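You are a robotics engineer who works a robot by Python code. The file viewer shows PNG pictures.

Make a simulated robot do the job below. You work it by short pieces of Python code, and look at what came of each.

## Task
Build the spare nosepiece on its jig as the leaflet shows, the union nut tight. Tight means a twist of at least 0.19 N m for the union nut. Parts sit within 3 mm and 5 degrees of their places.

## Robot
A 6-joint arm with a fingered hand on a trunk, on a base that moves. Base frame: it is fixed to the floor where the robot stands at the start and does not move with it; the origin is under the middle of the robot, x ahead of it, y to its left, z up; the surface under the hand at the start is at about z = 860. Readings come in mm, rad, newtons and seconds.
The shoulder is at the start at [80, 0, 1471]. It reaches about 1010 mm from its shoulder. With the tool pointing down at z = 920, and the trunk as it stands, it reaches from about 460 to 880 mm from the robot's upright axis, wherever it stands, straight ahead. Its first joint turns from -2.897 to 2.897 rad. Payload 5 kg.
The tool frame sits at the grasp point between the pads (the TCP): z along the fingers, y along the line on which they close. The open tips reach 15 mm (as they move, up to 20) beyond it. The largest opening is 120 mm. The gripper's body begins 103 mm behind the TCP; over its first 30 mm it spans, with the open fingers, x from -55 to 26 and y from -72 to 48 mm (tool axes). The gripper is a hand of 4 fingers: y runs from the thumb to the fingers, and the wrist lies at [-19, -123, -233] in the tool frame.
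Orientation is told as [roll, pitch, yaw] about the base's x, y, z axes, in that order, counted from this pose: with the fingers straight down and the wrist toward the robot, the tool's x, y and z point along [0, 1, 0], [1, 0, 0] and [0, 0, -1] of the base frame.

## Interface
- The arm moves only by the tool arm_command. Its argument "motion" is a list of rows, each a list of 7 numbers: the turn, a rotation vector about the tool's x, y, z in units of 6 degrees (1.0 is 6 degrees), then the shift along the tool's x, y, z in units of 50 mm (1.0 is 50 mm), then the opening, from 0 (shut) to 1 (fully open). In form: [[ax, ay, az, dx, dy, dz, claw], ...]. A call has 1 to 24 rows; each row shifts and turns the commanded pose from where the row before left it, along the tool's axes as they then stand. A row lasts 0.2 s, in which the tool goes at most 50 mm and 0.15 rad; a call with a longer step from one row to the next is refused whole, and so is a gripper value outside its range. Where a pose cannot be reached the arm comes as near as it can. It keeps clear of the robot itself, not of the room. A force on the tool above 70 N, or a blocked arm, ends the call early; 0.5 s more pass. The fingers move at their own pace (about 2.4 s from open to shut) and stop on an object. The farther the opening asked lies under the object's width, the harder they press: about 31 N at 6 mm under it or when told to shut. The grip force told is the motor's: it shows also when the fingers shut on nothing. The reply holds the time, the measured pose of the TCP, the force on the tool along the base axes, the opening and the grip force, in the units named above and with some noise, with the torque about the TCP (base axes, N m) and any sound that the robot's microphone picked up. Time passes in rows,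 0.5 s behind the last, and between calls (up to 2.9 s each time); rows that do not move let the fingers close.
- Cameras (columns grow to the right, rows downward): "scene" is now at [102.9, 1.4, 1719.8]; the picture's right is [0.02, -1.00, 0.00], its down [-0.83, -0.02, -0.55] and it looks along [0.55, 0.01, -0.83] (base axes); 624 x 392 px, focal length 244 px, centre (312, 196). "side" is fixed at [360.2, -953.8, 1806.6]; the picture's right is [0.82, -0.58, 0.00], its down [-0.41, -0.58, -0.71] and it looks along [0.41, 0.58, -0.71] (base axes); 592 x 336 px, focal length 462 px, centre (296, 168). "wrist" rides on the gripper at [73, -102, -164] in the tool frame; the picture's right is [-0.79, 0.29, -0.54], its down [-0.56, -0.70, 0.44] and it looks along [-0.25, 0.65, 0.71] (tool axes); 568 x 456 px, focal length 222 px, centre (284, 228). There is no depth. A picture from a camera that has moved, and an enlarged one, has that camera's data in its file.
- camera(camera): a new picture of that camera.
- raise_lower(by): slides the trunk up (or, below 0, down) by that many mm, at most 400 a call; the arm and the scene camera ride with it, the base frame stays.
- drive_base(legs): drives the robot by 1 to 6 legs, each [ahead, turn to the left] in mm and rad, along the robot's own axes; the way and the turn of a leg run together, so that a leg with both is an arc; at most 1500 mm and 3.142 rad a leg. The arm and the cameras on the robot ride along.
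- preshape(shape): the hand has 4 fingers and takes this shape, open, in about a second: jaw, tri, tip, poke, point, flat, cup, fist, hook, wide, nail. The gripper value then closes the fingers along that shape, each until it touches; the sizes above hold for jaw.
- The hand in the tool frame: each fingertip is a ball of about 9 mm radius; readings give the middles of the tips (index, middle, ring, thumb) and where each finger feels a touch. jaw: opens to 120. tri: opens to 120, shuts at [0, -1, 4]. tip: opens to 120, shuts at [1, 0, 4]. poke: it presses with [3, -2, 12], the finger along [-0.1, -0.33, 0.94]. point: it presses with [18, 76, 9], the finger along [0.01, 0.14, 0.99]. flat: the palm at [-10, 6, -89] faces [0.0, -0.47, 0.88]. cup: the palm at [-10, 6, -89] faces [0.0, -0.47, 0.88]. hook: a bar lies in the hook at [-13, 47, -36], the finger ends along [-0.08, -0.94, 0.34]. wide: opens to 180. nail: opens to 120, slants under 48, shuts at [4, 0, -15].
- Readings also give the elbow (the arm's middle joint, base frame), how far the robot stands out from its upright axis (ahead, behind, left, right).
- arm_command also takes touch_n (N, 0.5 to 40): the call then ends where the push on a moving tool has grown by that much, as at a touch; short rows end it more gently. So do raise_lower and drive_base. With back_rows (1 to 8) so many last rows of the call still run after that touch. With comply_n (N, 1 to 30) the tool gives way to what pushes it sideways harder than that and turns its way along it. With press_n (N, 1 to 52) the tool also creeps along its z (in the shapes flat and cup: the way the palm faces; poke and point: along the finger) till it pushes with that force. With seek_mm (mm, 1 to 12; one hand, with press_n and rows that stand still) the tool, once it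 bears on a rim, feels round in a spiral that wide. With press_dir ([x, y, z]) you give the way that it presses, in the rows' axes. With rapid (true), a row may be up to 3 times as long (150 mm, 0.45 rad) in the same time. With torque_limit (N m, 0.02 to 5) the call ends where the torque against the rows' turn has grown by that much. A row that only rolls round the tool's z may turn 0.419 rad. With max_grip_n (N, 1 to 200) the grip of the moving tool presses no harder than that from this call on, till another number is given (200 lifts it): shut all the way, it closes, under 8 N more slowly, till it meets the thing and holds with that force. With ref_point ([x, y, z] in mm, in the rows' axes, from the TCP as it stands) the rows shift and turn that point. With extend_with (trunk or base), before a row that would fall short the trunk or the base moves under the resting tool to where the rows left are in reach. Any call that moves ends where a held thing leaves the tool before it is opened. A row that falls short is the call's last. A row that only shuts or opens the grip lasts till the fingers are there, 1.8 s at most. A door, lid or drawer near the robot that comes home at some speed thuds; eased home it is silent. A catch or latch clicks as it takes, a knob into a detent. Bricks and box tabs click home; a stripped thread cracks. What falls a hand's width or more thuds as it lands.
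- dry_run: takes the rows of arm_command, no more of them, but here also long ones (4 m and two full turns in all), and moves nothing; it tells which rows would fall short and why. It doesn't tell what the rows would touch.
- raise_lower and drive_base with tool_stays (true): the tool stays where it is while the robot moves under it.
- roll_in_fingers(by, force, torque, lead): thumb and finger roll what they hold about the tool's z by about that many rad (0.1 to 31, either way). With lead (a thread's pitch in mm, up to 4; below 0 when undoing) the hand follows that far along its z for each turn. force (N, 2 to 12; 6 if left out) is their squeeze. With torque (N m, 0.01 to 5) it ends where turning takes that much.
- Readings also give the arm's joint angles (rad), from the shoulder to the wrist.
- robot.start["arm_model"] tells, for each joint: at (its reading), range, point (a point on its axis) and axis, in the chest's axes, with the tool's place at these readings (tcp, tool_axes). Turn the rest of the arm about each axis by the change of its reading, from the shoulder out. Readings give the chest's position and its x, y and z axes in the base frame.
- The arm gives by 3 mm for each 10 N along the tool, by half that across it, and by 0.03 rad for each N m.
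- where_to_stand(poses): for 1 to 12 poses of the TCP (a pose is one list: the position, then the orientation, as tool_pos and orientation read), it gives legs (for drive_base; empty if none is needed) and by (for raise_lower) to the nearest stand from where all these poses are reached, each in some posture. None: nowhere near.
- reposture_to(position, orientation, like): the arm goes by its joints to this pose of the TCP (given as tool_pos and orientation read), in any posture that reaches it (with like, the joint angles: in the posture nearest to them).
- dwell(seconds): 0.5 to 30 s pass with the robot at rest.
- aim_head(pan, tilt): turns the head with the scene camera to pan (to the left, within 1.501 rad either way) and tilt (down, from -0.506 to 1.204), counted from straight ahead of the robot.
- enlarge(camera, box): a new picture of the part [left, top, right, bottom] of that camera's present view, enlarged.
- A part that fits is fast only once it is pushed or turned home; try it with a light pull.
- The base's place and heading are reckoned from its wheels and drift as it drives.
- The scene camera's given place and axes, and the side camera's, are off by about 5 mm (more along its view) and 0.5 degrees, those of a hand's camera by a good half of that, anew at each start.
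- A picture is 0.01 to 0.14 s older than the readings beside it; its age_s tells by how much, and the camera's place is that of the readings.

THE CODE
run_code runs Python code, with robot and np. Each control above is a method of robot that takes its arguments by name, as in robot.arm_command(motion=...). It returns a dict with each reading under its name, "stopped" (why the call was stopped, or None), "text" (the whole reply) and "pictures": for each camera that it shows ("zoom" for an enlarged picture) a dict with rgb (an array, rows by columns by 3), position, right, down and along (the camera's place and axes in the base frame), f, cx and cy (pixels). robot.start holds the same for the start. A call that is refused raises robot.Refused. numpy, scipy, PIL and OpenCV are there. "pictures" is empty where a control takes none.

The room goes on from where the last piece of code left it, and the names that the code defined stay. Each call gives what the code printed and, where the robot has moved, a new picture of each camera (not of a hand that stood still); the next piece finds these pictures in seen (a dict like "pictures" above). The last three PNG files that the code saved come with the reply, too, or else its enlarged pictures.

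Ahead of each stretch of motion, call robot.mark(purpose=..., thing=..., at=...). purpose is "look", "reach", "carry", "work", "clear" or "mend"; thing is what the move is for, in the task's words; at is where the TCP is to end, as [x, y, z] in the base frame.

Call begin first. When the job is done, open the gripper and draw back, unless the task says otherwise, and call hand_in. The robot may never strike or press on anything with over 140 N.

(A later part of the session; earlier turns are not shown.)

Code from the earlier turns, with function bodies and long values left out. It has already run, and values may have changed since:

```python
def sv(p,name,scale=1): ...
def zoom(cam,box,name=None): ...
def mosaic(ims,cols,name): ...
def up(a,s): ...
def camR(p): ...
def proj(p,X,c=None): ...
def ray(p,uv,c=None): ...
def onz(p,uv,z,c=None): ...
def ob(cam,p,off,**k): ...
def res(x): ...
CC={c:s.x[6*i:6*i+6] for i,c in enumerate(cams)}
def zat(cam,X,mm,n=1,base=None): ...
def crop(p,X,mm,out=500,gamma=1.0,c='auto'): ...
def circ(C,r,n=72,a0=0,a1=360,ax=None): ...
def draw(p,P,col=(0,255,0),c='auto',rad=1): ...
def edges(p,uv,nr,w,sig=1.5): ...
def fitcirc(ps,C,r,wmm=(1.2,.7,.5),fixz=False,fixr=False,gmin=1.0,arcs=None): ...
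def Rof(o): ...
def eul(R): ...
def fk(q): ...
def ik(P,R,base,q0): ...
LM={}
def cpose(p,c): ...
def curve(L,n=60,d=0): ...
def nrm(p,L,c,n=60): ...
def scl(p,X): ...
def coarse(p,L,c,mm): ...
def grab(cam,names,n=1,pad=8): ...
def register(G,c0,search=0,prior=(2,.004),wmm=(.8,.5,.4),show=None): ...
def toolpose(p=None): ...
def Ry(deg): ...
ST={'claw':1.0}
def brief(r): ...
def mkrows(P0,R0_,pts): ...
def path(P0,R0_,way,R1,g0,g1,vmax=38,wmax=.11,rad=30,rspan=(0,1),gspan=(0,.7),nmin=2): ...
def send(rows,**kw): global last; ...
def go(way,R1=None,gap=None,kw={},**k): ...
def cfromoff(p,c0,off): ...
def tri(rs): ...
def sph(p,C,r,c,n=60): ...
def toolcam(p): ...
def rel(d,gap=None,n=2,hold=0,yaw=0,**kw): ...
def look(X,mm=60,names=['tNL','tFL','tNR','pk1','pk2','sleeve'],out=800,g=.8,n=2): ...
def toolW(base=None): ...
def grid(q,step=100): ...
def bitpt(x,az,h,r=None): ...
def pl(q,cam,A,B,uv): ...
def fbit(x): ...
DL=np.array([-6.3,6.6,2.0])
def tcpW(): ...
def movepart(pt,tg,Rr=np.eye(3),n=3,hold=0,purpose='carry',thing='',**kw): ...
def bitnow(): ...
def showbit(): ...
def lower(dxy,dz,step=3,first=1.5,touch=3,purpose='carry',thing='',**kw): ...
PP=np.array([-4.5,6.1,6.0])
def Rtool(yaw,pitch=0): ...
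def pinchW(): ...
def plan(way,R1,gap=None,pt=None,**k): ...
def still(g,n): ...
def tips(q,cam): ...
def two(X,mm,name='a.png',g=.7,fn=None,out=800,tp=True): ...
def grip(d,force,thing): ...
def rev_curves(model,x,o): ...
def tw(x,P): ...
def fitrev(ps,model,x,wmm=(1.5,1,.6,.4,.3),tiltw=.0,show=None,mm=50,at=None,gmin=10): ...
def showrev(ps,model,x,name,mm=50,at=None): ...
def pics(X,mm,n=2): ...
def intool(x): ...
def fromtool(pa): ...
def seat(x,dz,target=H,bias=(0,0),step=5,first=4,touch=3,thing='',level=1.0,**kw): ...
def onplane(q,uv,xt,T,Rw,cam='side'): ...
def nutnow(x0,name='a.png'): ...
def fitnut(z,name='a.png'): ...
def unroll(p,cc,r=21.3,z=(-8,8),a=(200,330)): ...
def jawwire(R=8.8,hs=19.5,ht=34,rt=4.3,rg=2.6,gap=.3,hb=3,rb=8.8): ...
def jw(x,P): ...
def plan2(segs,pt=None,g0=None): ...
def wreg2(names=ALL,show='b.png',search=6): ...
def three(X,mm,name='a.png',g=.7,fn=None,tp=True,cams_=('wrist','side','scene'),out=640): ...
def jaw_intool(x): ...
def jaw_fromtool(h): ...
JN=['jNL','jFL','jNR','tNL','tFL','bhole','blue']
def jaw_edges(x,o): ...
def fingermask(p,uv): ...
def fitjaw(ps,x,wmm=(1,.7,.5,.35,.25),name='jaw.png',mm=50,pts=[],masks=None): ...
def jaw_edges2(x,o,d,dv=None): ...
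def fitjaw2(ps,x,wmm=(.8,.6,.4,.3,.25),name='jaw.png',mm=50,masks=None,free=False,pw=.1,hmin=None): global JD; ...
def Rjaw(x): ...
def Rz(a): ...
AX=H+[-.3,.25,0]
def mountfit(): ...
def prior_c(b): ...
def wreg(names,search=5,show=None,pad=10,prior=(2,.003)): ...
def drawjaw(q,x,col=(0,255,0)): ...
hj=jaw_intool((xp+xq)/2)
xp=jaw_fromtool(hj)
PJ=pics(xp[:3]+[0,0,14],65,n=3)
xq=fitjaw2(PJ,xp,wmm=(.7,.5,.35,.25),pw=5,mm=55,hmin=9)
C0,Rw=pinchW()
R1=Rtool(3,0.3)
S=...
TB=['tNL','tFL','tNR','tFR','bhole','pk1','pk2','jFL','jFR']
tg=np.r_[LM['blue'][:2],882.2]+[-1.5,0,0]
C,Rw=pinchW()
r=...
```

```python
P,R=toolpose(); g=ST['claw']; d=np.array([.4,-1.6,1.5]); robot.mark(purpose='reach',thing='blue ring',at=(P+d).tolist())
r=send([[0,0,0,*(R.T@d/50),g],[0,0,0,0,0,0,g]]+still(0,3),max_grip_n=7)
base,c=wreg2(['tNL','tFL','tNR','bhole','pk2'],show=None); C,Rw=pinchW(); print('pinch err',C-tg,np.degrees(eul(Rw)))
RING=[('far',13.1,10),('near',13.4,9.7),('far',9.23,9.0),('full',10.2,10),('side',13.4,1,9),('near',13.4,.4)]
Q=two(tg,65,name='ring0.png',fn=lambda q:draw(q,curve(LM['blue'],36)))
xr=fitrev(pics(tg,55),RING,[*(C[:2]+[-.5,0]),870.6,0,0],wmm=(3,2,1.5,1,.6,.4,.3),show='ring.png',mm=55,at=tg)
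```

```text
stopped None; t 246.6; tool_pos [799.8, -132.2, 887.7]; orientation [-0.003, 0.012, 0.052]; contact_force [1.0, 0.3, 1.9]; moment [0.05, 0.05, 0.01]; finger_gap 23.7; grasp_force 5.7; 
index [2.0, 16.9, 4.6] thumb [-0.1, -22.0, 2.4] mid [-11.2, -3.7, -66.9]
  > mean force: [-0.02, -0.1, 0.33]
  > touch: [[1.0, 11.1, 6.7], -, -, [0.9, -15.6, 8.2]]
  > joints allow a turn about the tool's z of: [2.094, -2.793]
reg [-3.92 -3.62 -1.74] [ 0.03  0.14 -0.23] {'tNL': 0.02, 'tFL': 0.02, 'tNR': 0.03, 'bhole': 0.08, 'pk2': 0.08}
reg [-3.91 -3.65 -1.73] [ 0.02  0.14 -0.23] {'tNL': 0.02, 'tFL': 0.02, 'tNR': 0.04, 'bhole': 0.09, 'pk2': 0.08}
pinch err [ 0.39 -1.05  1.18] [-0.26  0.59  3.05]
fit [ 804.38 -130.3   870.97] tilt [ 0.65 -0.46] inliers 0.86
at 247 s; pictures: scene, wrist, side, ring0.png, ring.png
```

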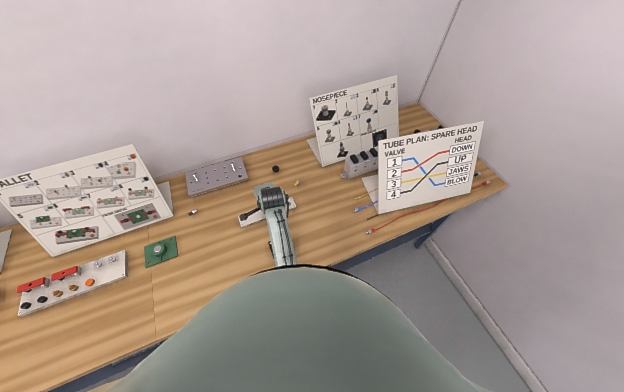

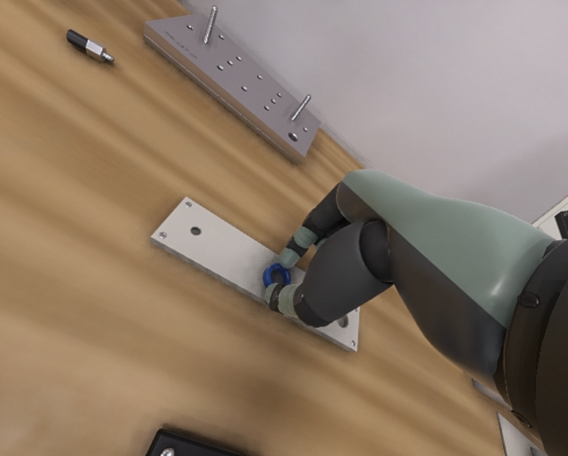

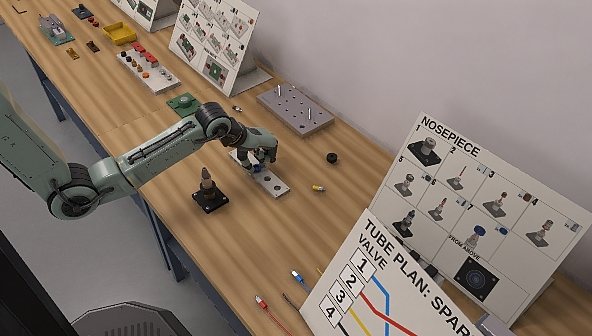

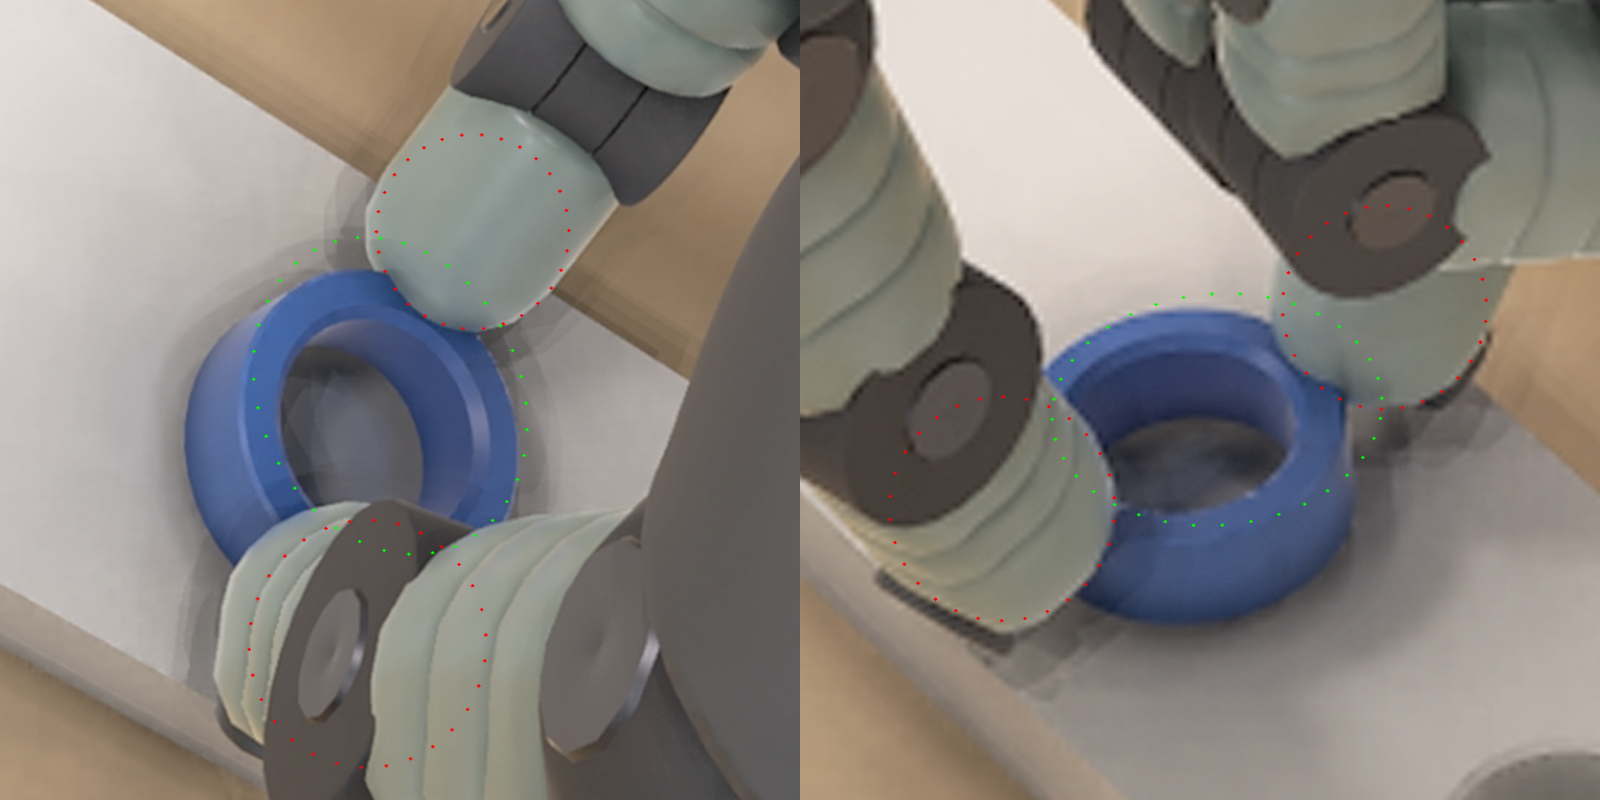

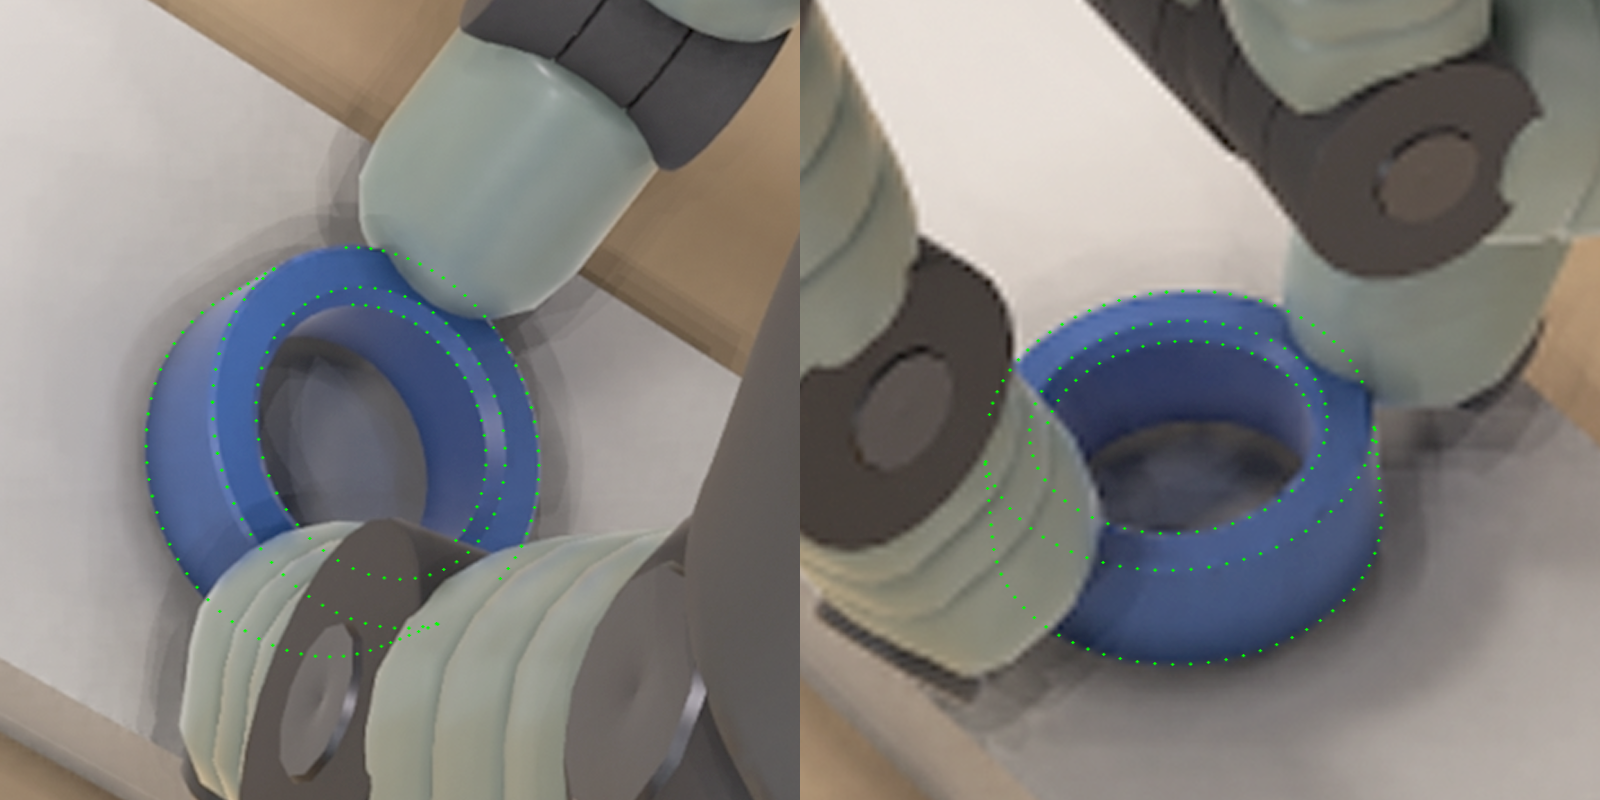

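```python
held=intool(xr); B0=xr[:3]; top=AX+[0,0,75]
S=plan2([([B0+[0,0,14]],None,None,dict(vmax=6)),([B0+[-8,0,70],[top[0]+60,top[1]+5,top[2]+12],top+[0,0,12],top],None,None,dict(vmax=28,rad=30))],pt=held[0])
robot.mark(purpose='carry',thing='blue ring',at=S[1][1]); r=send(S[0][0])
ok=(not r['stopped']) and r['finger_gap']>17 and 'touch: [[' in r['text']
p=zat('side',B0+[0,0,14],55,n=2); xr2=fromtool(held) 
if ok:
    r=send(S[1][0])
    JN=['jNL','jFL','jNR','tNL','tFL','bhole']
    base,c=wreg2(JN,show=None); xp=fromtool(held); print(xp[:3]-AX,np.degrees(xp[3:]))
    xp=fitrev(pics(xp[:3],65),RING,xp,wmm=(2,1.5,1,.6,.4,.3),show='ring.png',mm=65,at=xp[:3]); print(xp[:3]-AX)
else: sv(p,'ring.png')
```

```text
[4, 13] every row is in reach
stopped stopped in row 4: the held thing left the tool; the commanded pose is now the measured one; t 247.8; tool_pos [799.9, -132.7, 897.1]; orientation [-0.003, 0.012, 0.052]; contact_force [0.3, 0.5, -1.0]; moment [-0.05, -0.02, 0.02]; finger_gap 8.6; grasp_force 0.1; 
index [1.6, 11.7, 4.7] thumb [0.2, -17.2, 2.8] mid [-11.7, -4.8, -56.0]
  > joints allow a turn about the tool's z of: [2.094, -2.967]
  > stopped in row 4: the held thing left the tool; the commanded pose is now the measured one
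at 248 s; pictures: scene, wrist, side, ring.png
```

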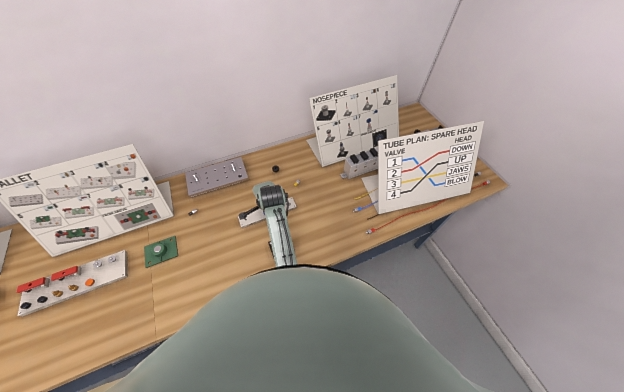

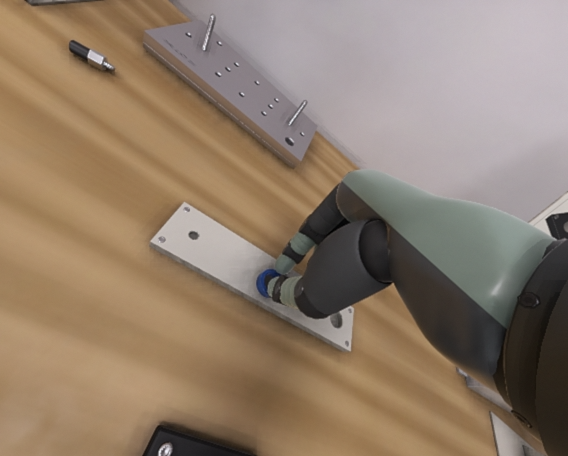

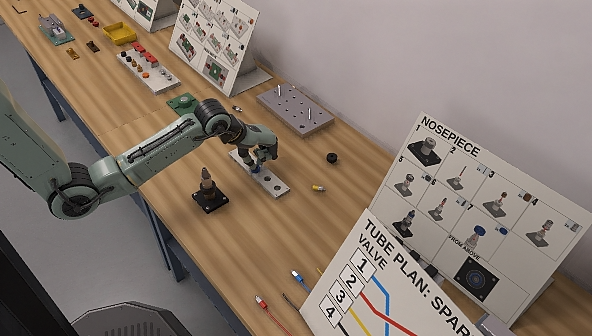

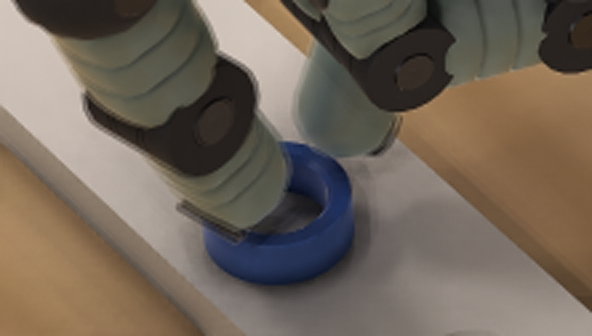

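```python
P,R=toolpose(); robot.mark(purpose='mend',thing='blue ring',at=(P+[0,0,12]).tolist())
g=ST['claw']=12/120
r=send([[0,0,0,*(R.T@np.array([0,0,6.])/50),g],[0,0,0,*(R.T@np.array([0,0,6.])/50),g]])
last=robot.preshape(shape='nail'); ST['claw']=1.0; brief(last)
r=send(still(38,2)+still(38,6),max_grip_n=200)
TB=['tNL','tFL','tNR','bhole','pk2','pk1','tFR']
base,c=wreg2(TB,show=None); C,Rw=pinchW(); print('pinch',C,np.degrees(eul(Rw)))
xr=fitrev(pics(tg,70),RING,xr,wmm=(3,2,1.5,1,.6,.4,.3),show='ring.png',mm=70,at=tg,tiltw=30)
Q=two(C+[0,0,-3],100,name='ring0.png')
```

```text
stopped None; t 248.8; tool_pos [798.9, -133.2, 909.3]; orientation [-0.003, 0.01, 0.052]; contact_force [-0.6, -0.1, 0.5]; moment [-0.03, -0.01, -0.01]; finger_gap 10.5; grasp_force 0.0; 
index [2.1, 14.8, 5.3] thumb [0.1, -15.4, 3.0] mid [-12.2, -3.8, -55.9]
  > joints allow a turn about the tool's z of: [1.92, -2.793]
stopped None; t 249.7; tool_pos [798.9, -133.2, 908.9]; orientation [-0.003, 0.012, 0.052]; contact_force [0.3, 0.1, -0.1]; moment [-0.01, -0.01, -0.01]; finger_gap 110.3; grasp_force 0.0; 
index [-0.2, 66.6, 3.8] thumb [-0.3, -67.5, 2.8] mid [-12.1, -4.3, -54.5]
stopped None; t 252.9; tool_pos [798.8, -133.2, 908.8]; orientation [-0.003, 0.012, 0.052]; contact_force [-0.8, 0.1, -0.3]; moment [0.01, 0.0, 0.04]; finger_gap 38.9; grasp_force 0.0; 
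index [2.8, 28.5, -15.4] thumb [3.3, -28.9, -17.1] mid [-12.1, -4.3, -54.5]
  > mean force: [0.08, 0.06, 0.01]
  > joints allow a turn about the tool's z of: [1.92, -2.793]
reg [-2.46 -3.6  -2.28] [ 0.    0.19 -0.2 ] {'tNL': 0.01, 'tFL': 0.02, 'tNR': 0.04, 'bhole': 0.08, 'pk2': None, 'pk1': 0.1, 'tFR': None}
reg [-2.53 -3.61 -2.24] [ 0.   0.2 -0.2] {'tNL': 0.02, 'tFL': 0.02, 'tNR': 0.03, 'bhole': 0.09, 'pk1': 0.09}
pinch [ 806.37 -130.8   904.56] [-0.25  0.54  3.03]
fit [ 804.38 -129.69  869.43] tilt [-5.2   1.61] inliers 0.65
at 253 s; pictures: scene, wrist, side, ring.png, ring0.png
```

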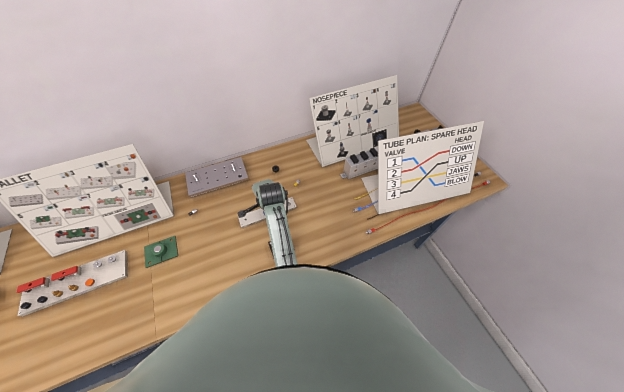

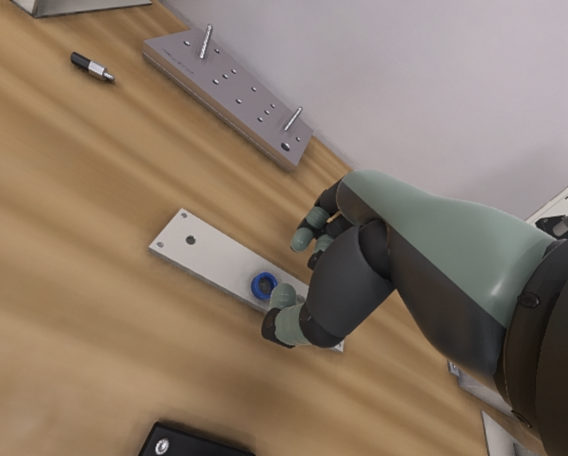

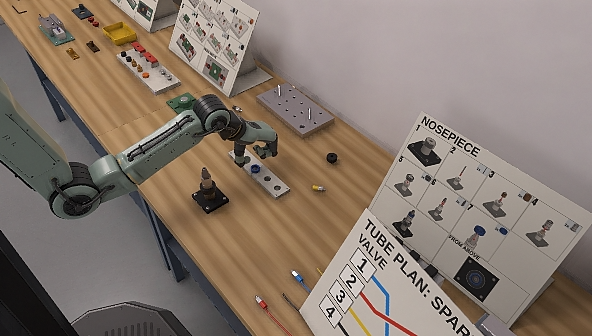

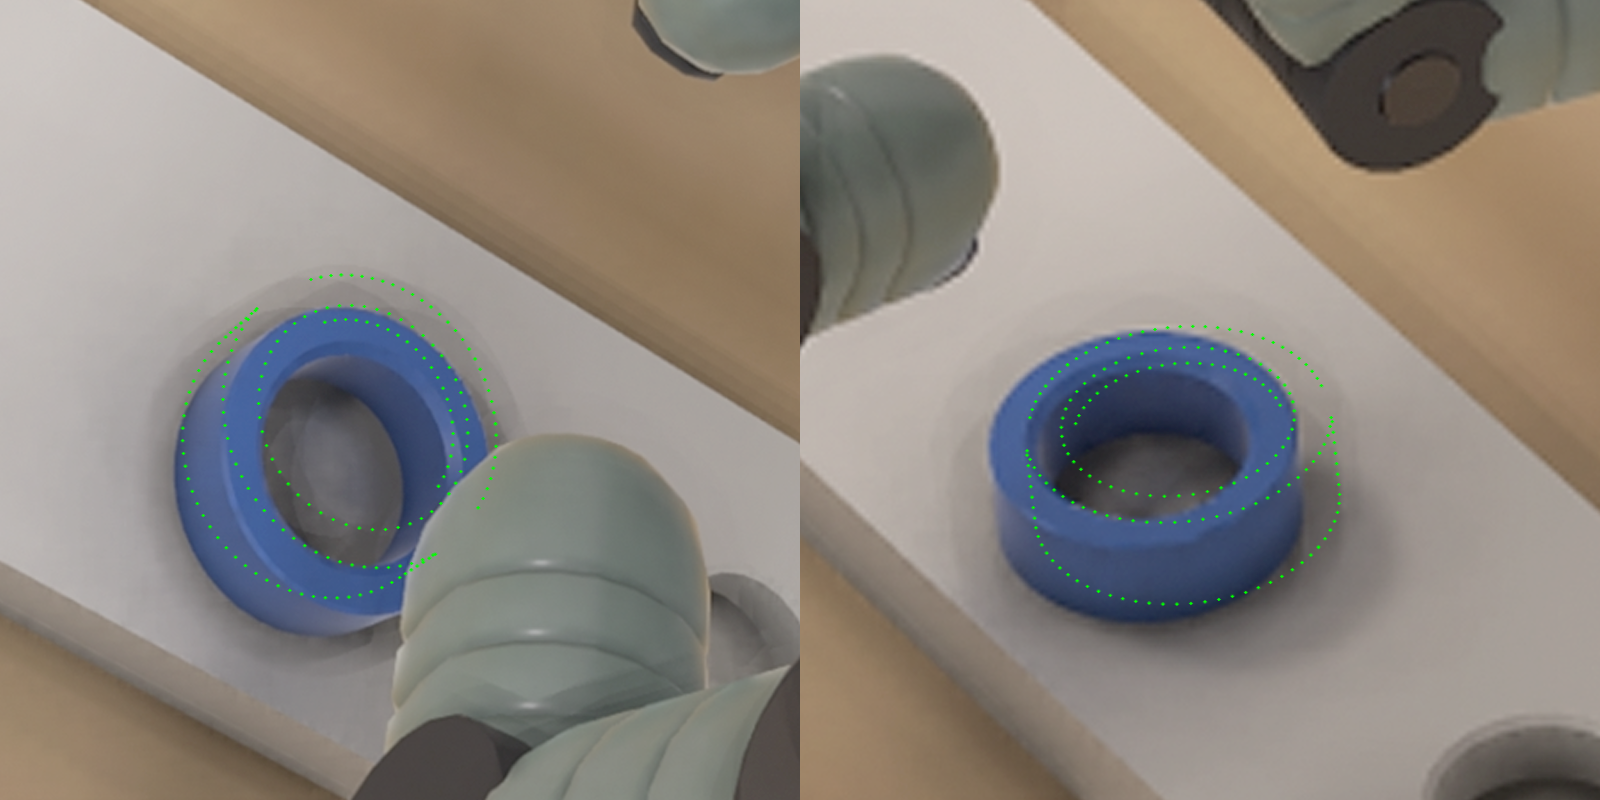

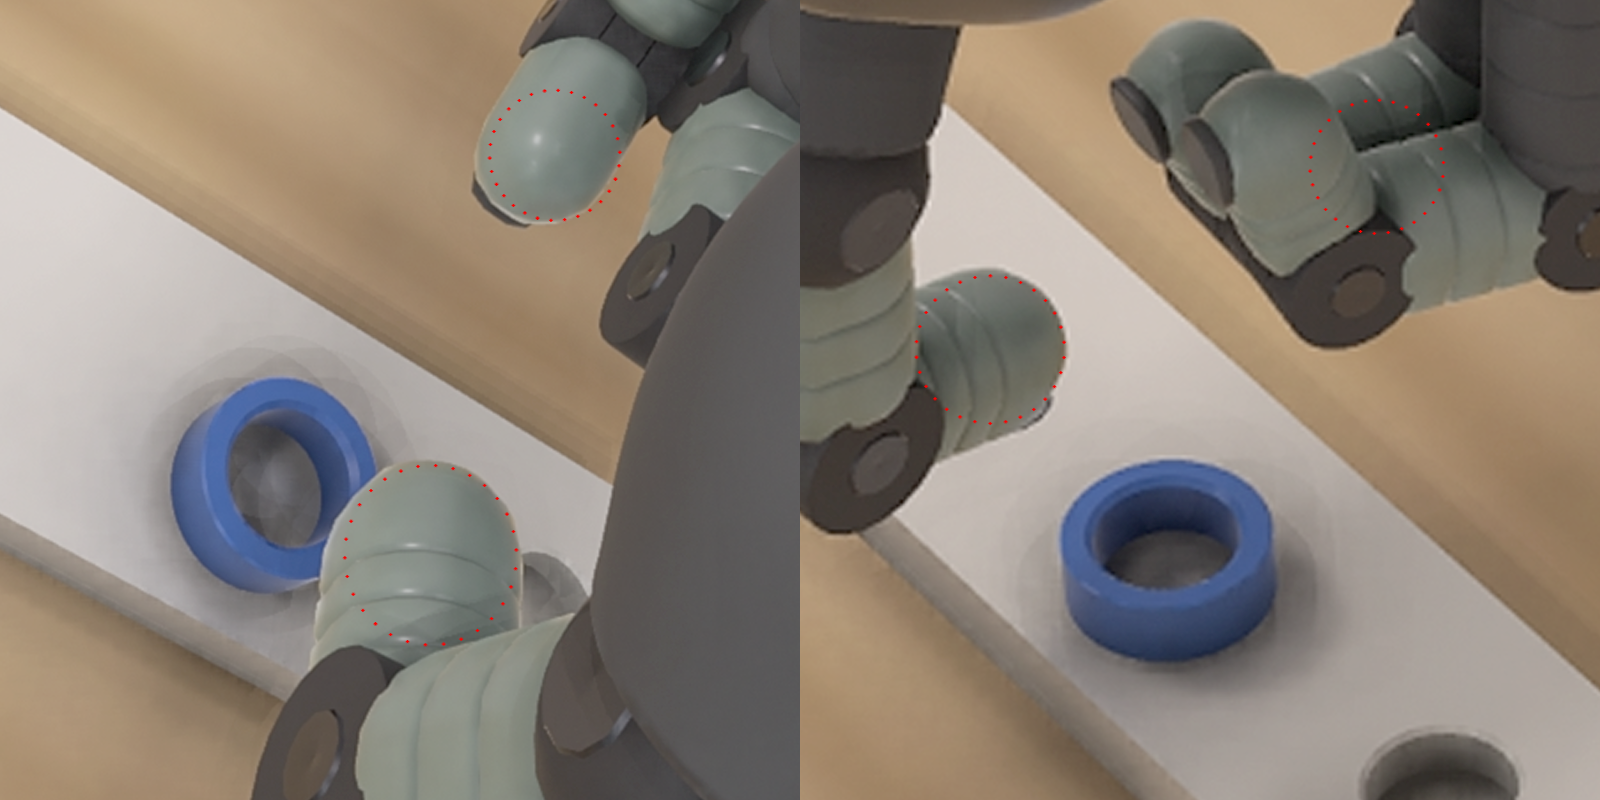

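```python
Xt,e=tri([ray(Q[0],(287,480),CC['wrist']),ray(Q[1],(367,533),CC['side'])]); print(Xt,e)
xr=fitrev(pics(tg,70),RING,[*Xt[:2],870.7,0,0],wmm=(1,.6,.4,.3),tiltw=30)
PPn=np.array([3.8,-.2,-16.3])+DL; PP_tip=PP.copy(); PP=PPn
tg=np.r_[xr[:2],870.7+9]; R1=Rtool(48,0.3)
S=plan2([([tg+[0,0,30],tg+[0,0,7]],R1,35,dict(vmax=20,rad=8,rspan=(0,.8),gspan=(0,.1),wmax=.145))])
robot.mark(purpose='mend',thing='blue ring',at=S[0][1]); r=send(S[0][0])
base,c=wreg2(TB+['jNL','jFL','jFR'],show=None); C,Rw=pinchW(); print('pinch err',C-tg,np.degrees(eul(Rw)))
Q=three(tg,80,name='ring0.png',fn=lambda q:draw(q,circ([*xr[:2],880.5],13.3,36)))
```

```text
[ 800.37 -129.37  879.86] [0.54, 0.54]
fit [ 800.62 -129.69  870.61] tilt [-0.36 -0.5 ] inliers 0.95
[11] every row is in reach
stopped None; t 255.3; tool_pos [797.9, -132.3, 872.1]; orientation [-0.001, 0.006, 0.835]; contact_force [-0.5, 0.4, -0.2]; moment [0.0, 0.01, -0.02]; finger_gap 35.2; grasp_force 0.0; 
index [2.8, 27.1, -15.3] thumb [3.2, -27.6, -16.9] mid [-11.1, -4.1, -54.7]
  > joints allow a turn about the tool's z of: [3.665, -1.745]
reg [ 0.05 -2.72 -2.26] [-0.32  0.08 -0.25] {'tNL': 0.02, 'tFL': 0.04, 'tNR': 0.09, 'bhole': 0.06, 'pk2': 0.09, 'pk1': 0.11, 'tFR': 0.09, 'jFL': 0.15, 'jFR': 0.09}
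reg [ 0.08 -2.74 -2.26] [-0.33  0.08 -0.25] {'tNL': 0.03, 'tFL': 0.04, 'tNR': 0.09, 'bhole': 0.07, 'pk2': 0.09, 'tFR': 0.08, 'jFL': 0.13, 'jFR': 0.09}
pinch err [ 1.35 -0.02  8.31] [-0.25  0.43 47.96]
at 255 s; pictures: scene, wrist, side, ring0.png
```

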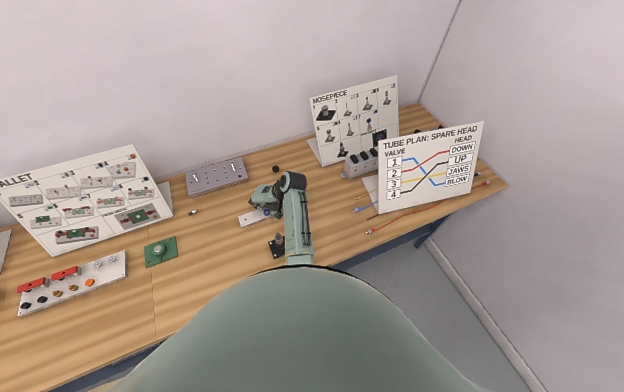

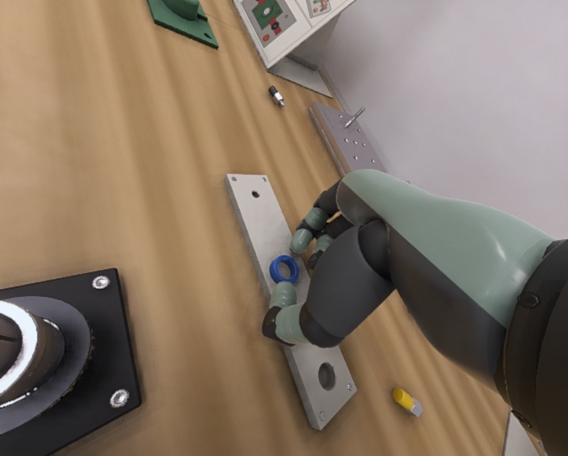

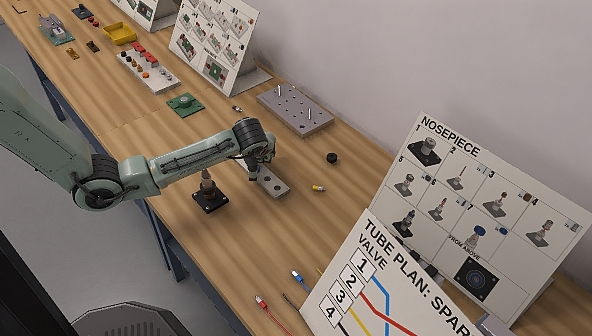

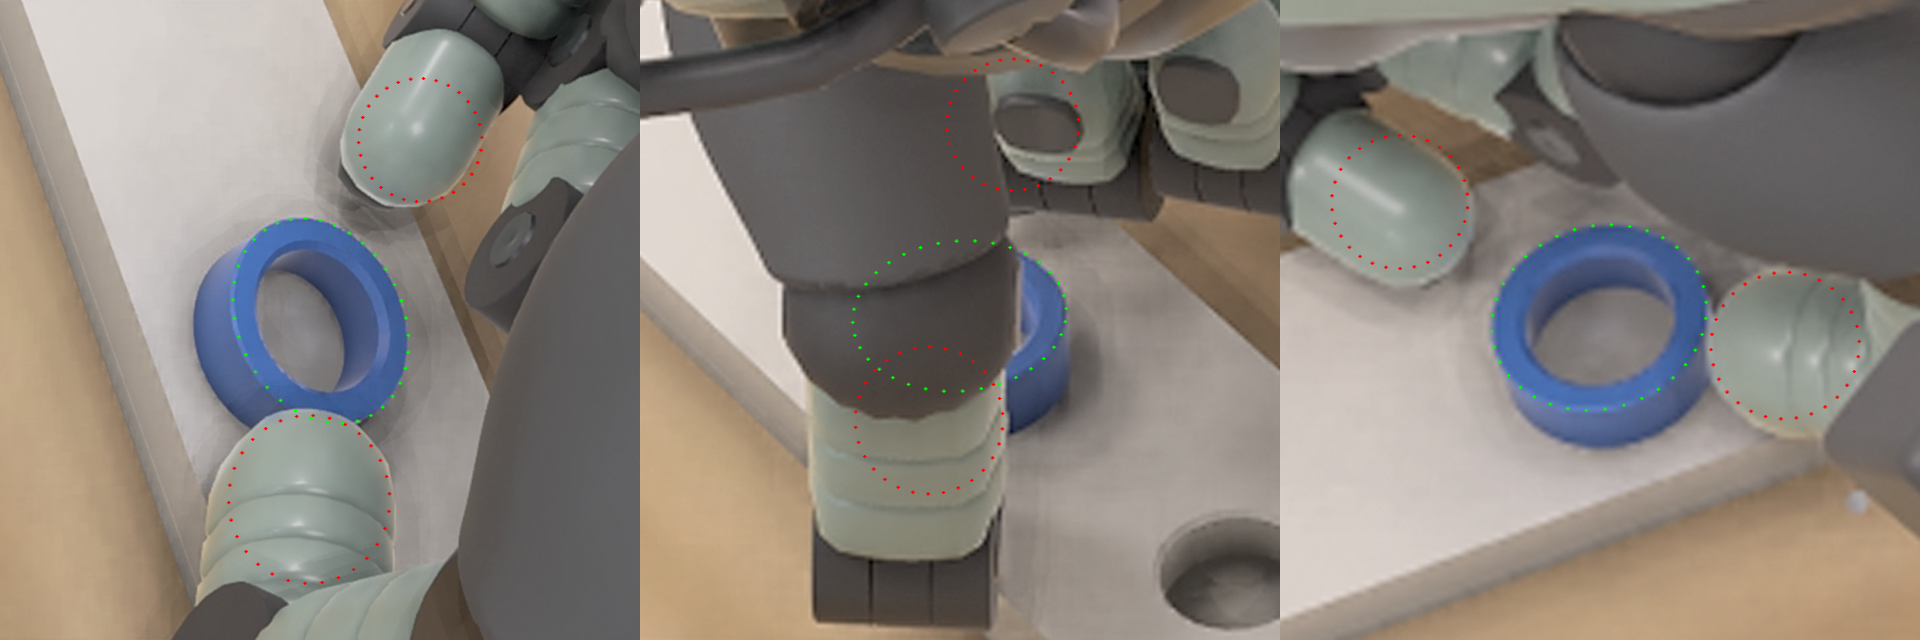

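```python
r=lower([-.9,0],12,step=2,first=2,touch=2,purpose='reach',thing='blue ring')
base,c=wreg2(TB,show=None); C,Rw=pinchW(); print('pinch err',C-tg,np.degrees(eul(Rw)))
if r['stopped'] and C[2]-tg[2]<3:
    r=send(still(0,4),max_grip_n=5,press_n=2)
    base,c=wreg2(TB,show=None); C,Rw=pinchW(); print('pinch err',C-tg,np.degrees(eul(Rw)))
Q=three(tg,65,name='ring0.png',fn=lambda q:draw(q,circ([*xr[:2],880.5],13.3,36)),tp=False)
```

```text
stopped stopped in row 5: the force on the tool changed by as much as was asked; the commanded pose now lies on the row's line, as far along as the tool got; t 256.9; tool_pos [796.2, -133.1, 865.3]; orientation [-0.001, 0.004, 0.835]; contact_force [0.0, -1.3, 0.2]; moment [0.03, 0.02, 0.02]; finger_gap 35.2; grasp_force 0.1; 
index [2.8, 27.1, -15.3] thumb [3.2, -27.6, -16.9] mid [-11.1, -4.1, -54.7]
  > touch: [[7.7, 22.0, -5.0], -, -, -]
  > joints allow a turn about the tool's z of: [3.665, -1.745]
  > stopped in row 5: the force on the tool changed by as much as was asked; the commanded pose now lies on the row's line, as far along as the tool got
reg [-0.11 -2.78 -1.92] [-0.23  0.15 -0.22] {'tNL': 0.03, 'tFL': 0.03, 'tNR': 0.05, 'bhole': 0.05, 'pk2': 0.08, 'pk1': 0.1, 'tFR': 0.08}
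reg [-0.07 -2.86 -1.91] [-0.25  0.14 -0.21] {'tNL': 0.02, 'tFL': 0.03, 'tNR': 0.06, 'bhole': 0.05, 'pk2': 0.09, 'tFR': 0.08}
pinch err [0.04 0.68 2.23] [-0.33  0.37 47.9 ]
stopped None; t 259.0; tool_pos [796.2, -133.0, 865.1]; orientation [-0.001, 0.006, 0.835]; contact_force [0.1, -0.4, 2.7]; moment [-0.01, -0.03, -0.02]; finger_gap 20.6; grasp_force 4.8; 
index [4.3, 19.8, -13.7] thumb [3.1, -23.0, -17.1] mid [-10.4, -3.3, -67.5]
  > mean force: [0.04, -0.4, 2.73]
  > touch: [[5.6, 12.4, -13.5], -, -, [3.1, -14.1, -14.7]]
  > joints allow a turn about the tool's z of: [3.665, -1.571]
reg [-0.3  -2.98 -1.87] [-0.28  0.18 -0.22] {'tNL': 0.02, 'tFL': 0.03, 'tNR': 0.06, 'bhole': 0.05, 'pk2': 0.08, 'pk1': 0.16, 'tFR': 0.07}
reg [-0.21 -2.95 -1.89] [-0.27  0.15 -0.21] {'tNL': 0.02, 'tFL': 0.03, 'tNR': 0.04, 'bhole': 0.06, 'pk2': 0.08, 'tFR': 0.09}
pinch err [0.02 0.77 2.03] [-0.35  0.41 47.88]
at 259 s; pictures: scene, wrist, side, ring0.png
```

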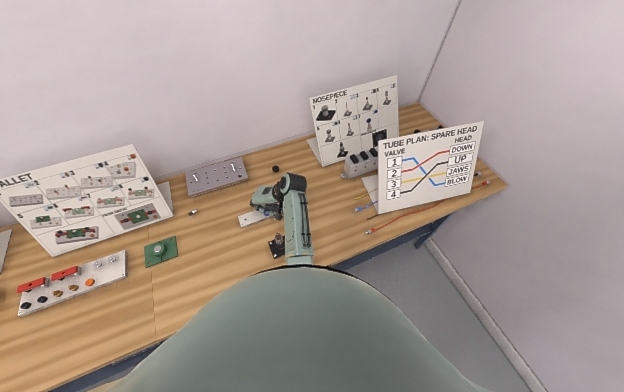

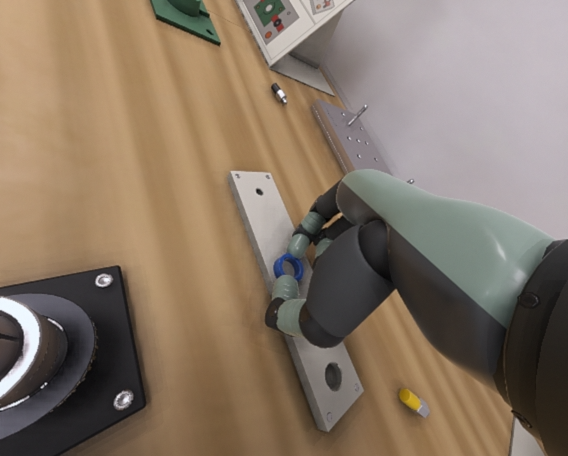

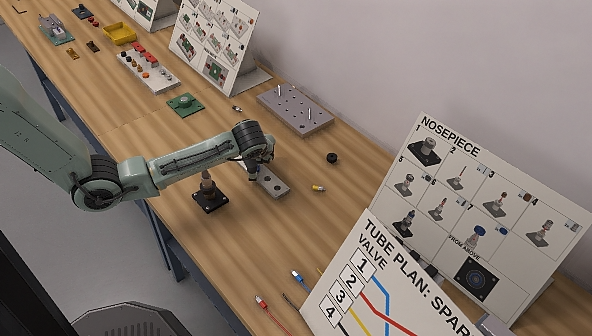

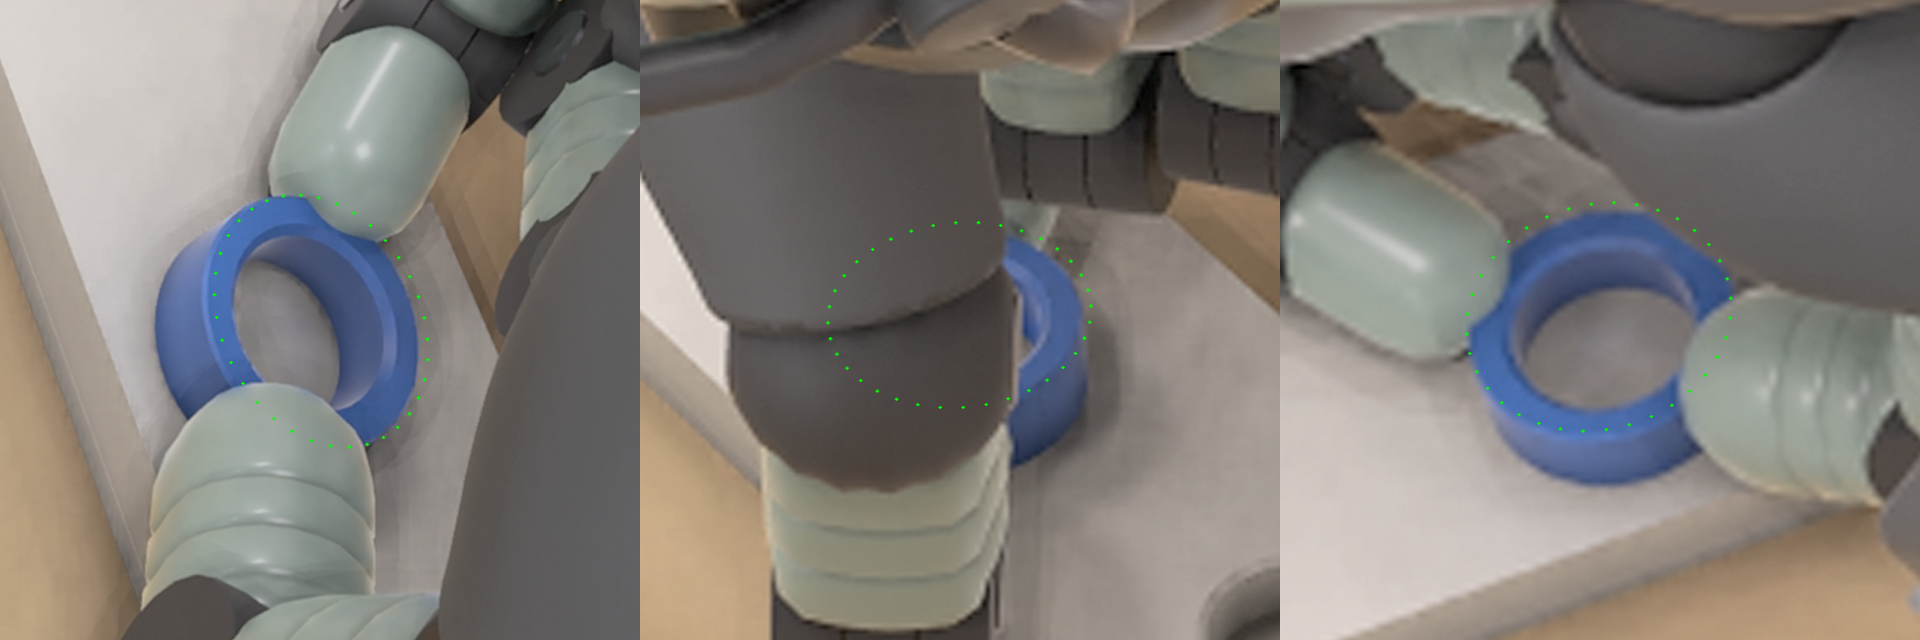

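```python
base,c=wreg2(TB,show=None)
print(pinchW())
X=np.array([799.6,-129.3,875.6])
ps=[zat('wrist',X,50,n=3)]
x=fitrev(ps,RING,[799.6,-129.3,870.6,0,0],tiltw=20,show='ring.png',mm=50)
three(X,70,name='ring3.png')
```

```text
reg [-0.28 -2.97 -1.87] [-0.27  0.17 -0.22] {'tNL': 0.02, 'tFL': 0.03, 'tNR': 0.05, 'bhole': 0.05, 'pk2': 0.09, 'pk1': 0.09, 'tFR': 0.09}
reg [-0.19 -2.94 -1.88] [-0.27  0.15 -0.21] {'tNL': 0.02, 'tFL': 0.03, 'tNR': 0.06, 'bhole': 0.05, 'pk2': 0.09, 'tFR': 0.08}
(array([ 800.65, -128.92,  881.73]), array([[-0.74,  0.67, -0.  ],
       [ 0.67,  0.74, -0.01],
       [-0.01, -0.01, -1.  ]]))
fit [ 799.1  -129.72  871.03] tilt [-0.25 -0.08] inliers 0.93
at 259 s; pictures: ring.png, ring3.png
```

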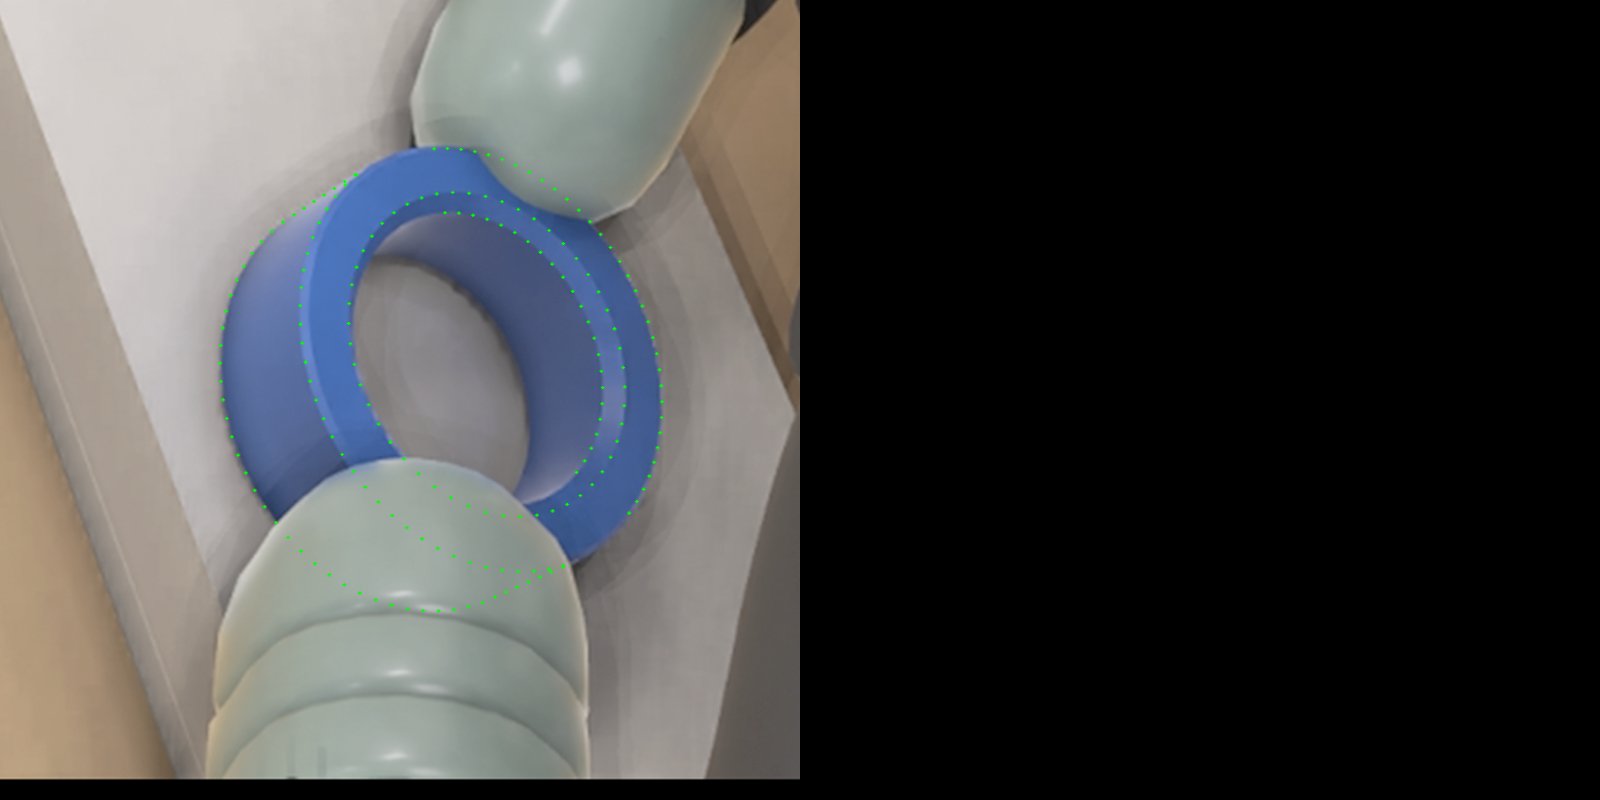

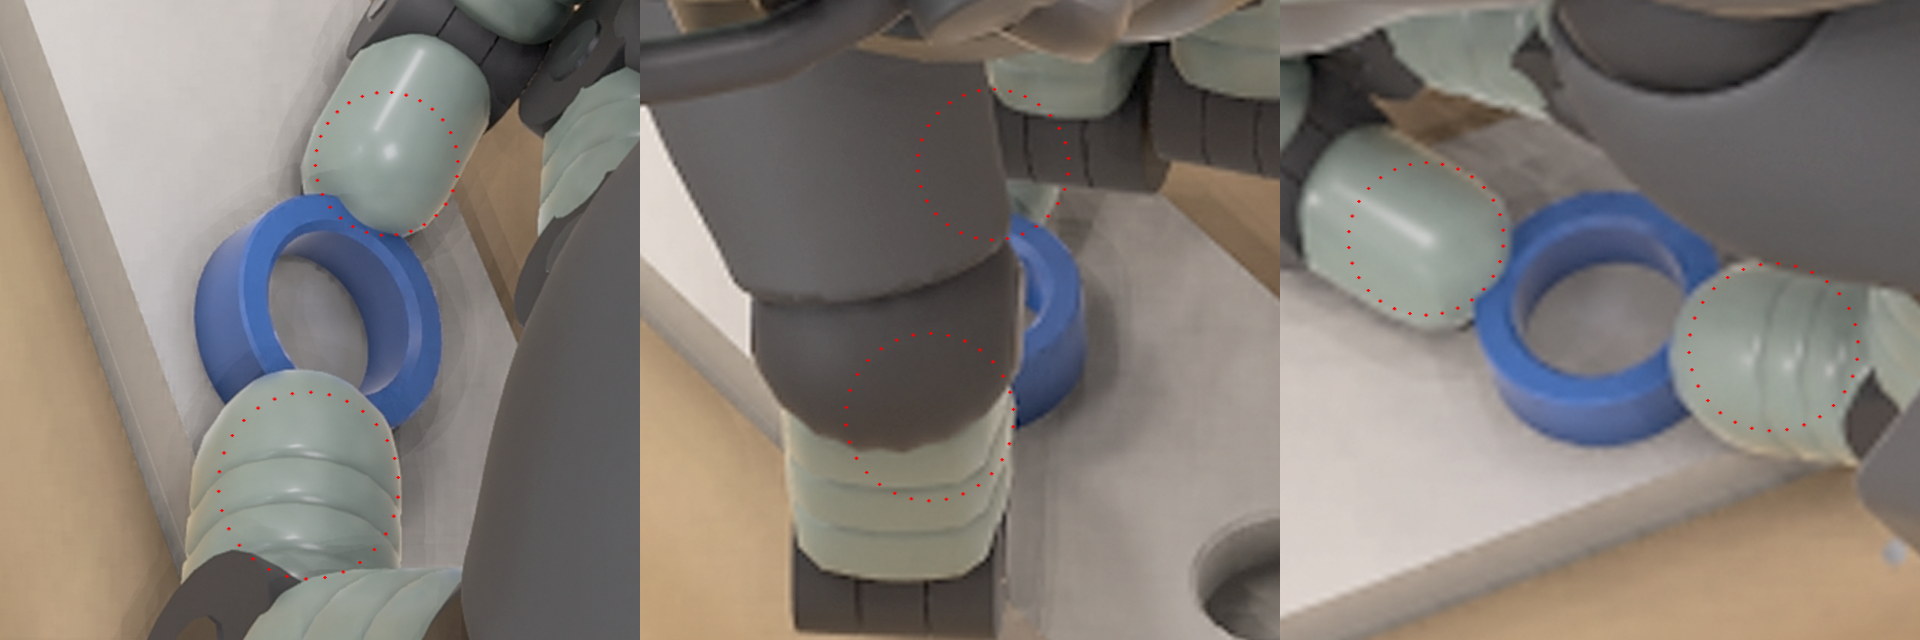

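```python
held=intool(x); print(held)
P,R=toolpose()
pts=[(P+[0,0,z],R,0) for z in (2,5,10,17,25,33)]
robot.mark(purpose='carry',thing='blue ring',at=pts[-1][0].tolist())
send(mkrows(P,R,pts),max_grip_n=5)
base,c=wreg2(TB,show=None)
x=fromtool(held); print(x)
x=fitrev([zat('wrist',x[:3]+[0,0,5],50,n=3)],RING,x,tiltw=1,show='ring.png',mm=50)
three(x[:3]+[0,0,5],70,name='ring3.png')
```

```text
(array([-1.83,  4.85, -3.59]), array([-0., -0., -1.]))
stopped None; t 260.7; tool_pos [796.1, -132.5, 899.1]; orientation [-0.002, 0.006, 0.835]; contact_force [0.1, -0.8, -0.7]; moment [-0.01, 0.02, 0.02]; finger_gap 20.2; grasp_force 4.4; 
index [4.3, 19.8, -13.7] thumb [3.3, -21.7, -15.2] mid [-10.4, -3.3, -67.5]
  > touch: [[5.1, 11.9, -14.1], -, -, [3.0, -14.1, -14.3]]
  > joints allow a turn about the tool's z of: [2.793, -2.094]
reg [ 0.36 -1.61 -1.18] [-0.07  0.14 -0.19] {'tNL': 0.02, 'tFL': 0.03, 'tNR': 0.06, 'bhole': 0.04, 'pk2': 0.05, 'pk1': 0.15, 'tFR': 0.12}
reg [ 0.47 -1.61 -1.19] [-0.07  0.12 -0.19] {'tNL': 0.02, 'tFL': 0.03, 'tNR': 0.05, 'bhole': 0.04, 'pk2': 0.06, 'tFR': 0.13}
[ 799.19 -129.81  903.47   -0.     -0.  ]
fit [ 799.2  -129.7   902.79] tilt [ 0.76 -0.38] inliers 0.93
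at 261 s; pictures: scene, wrist, side, ring.png, ring3.png
```

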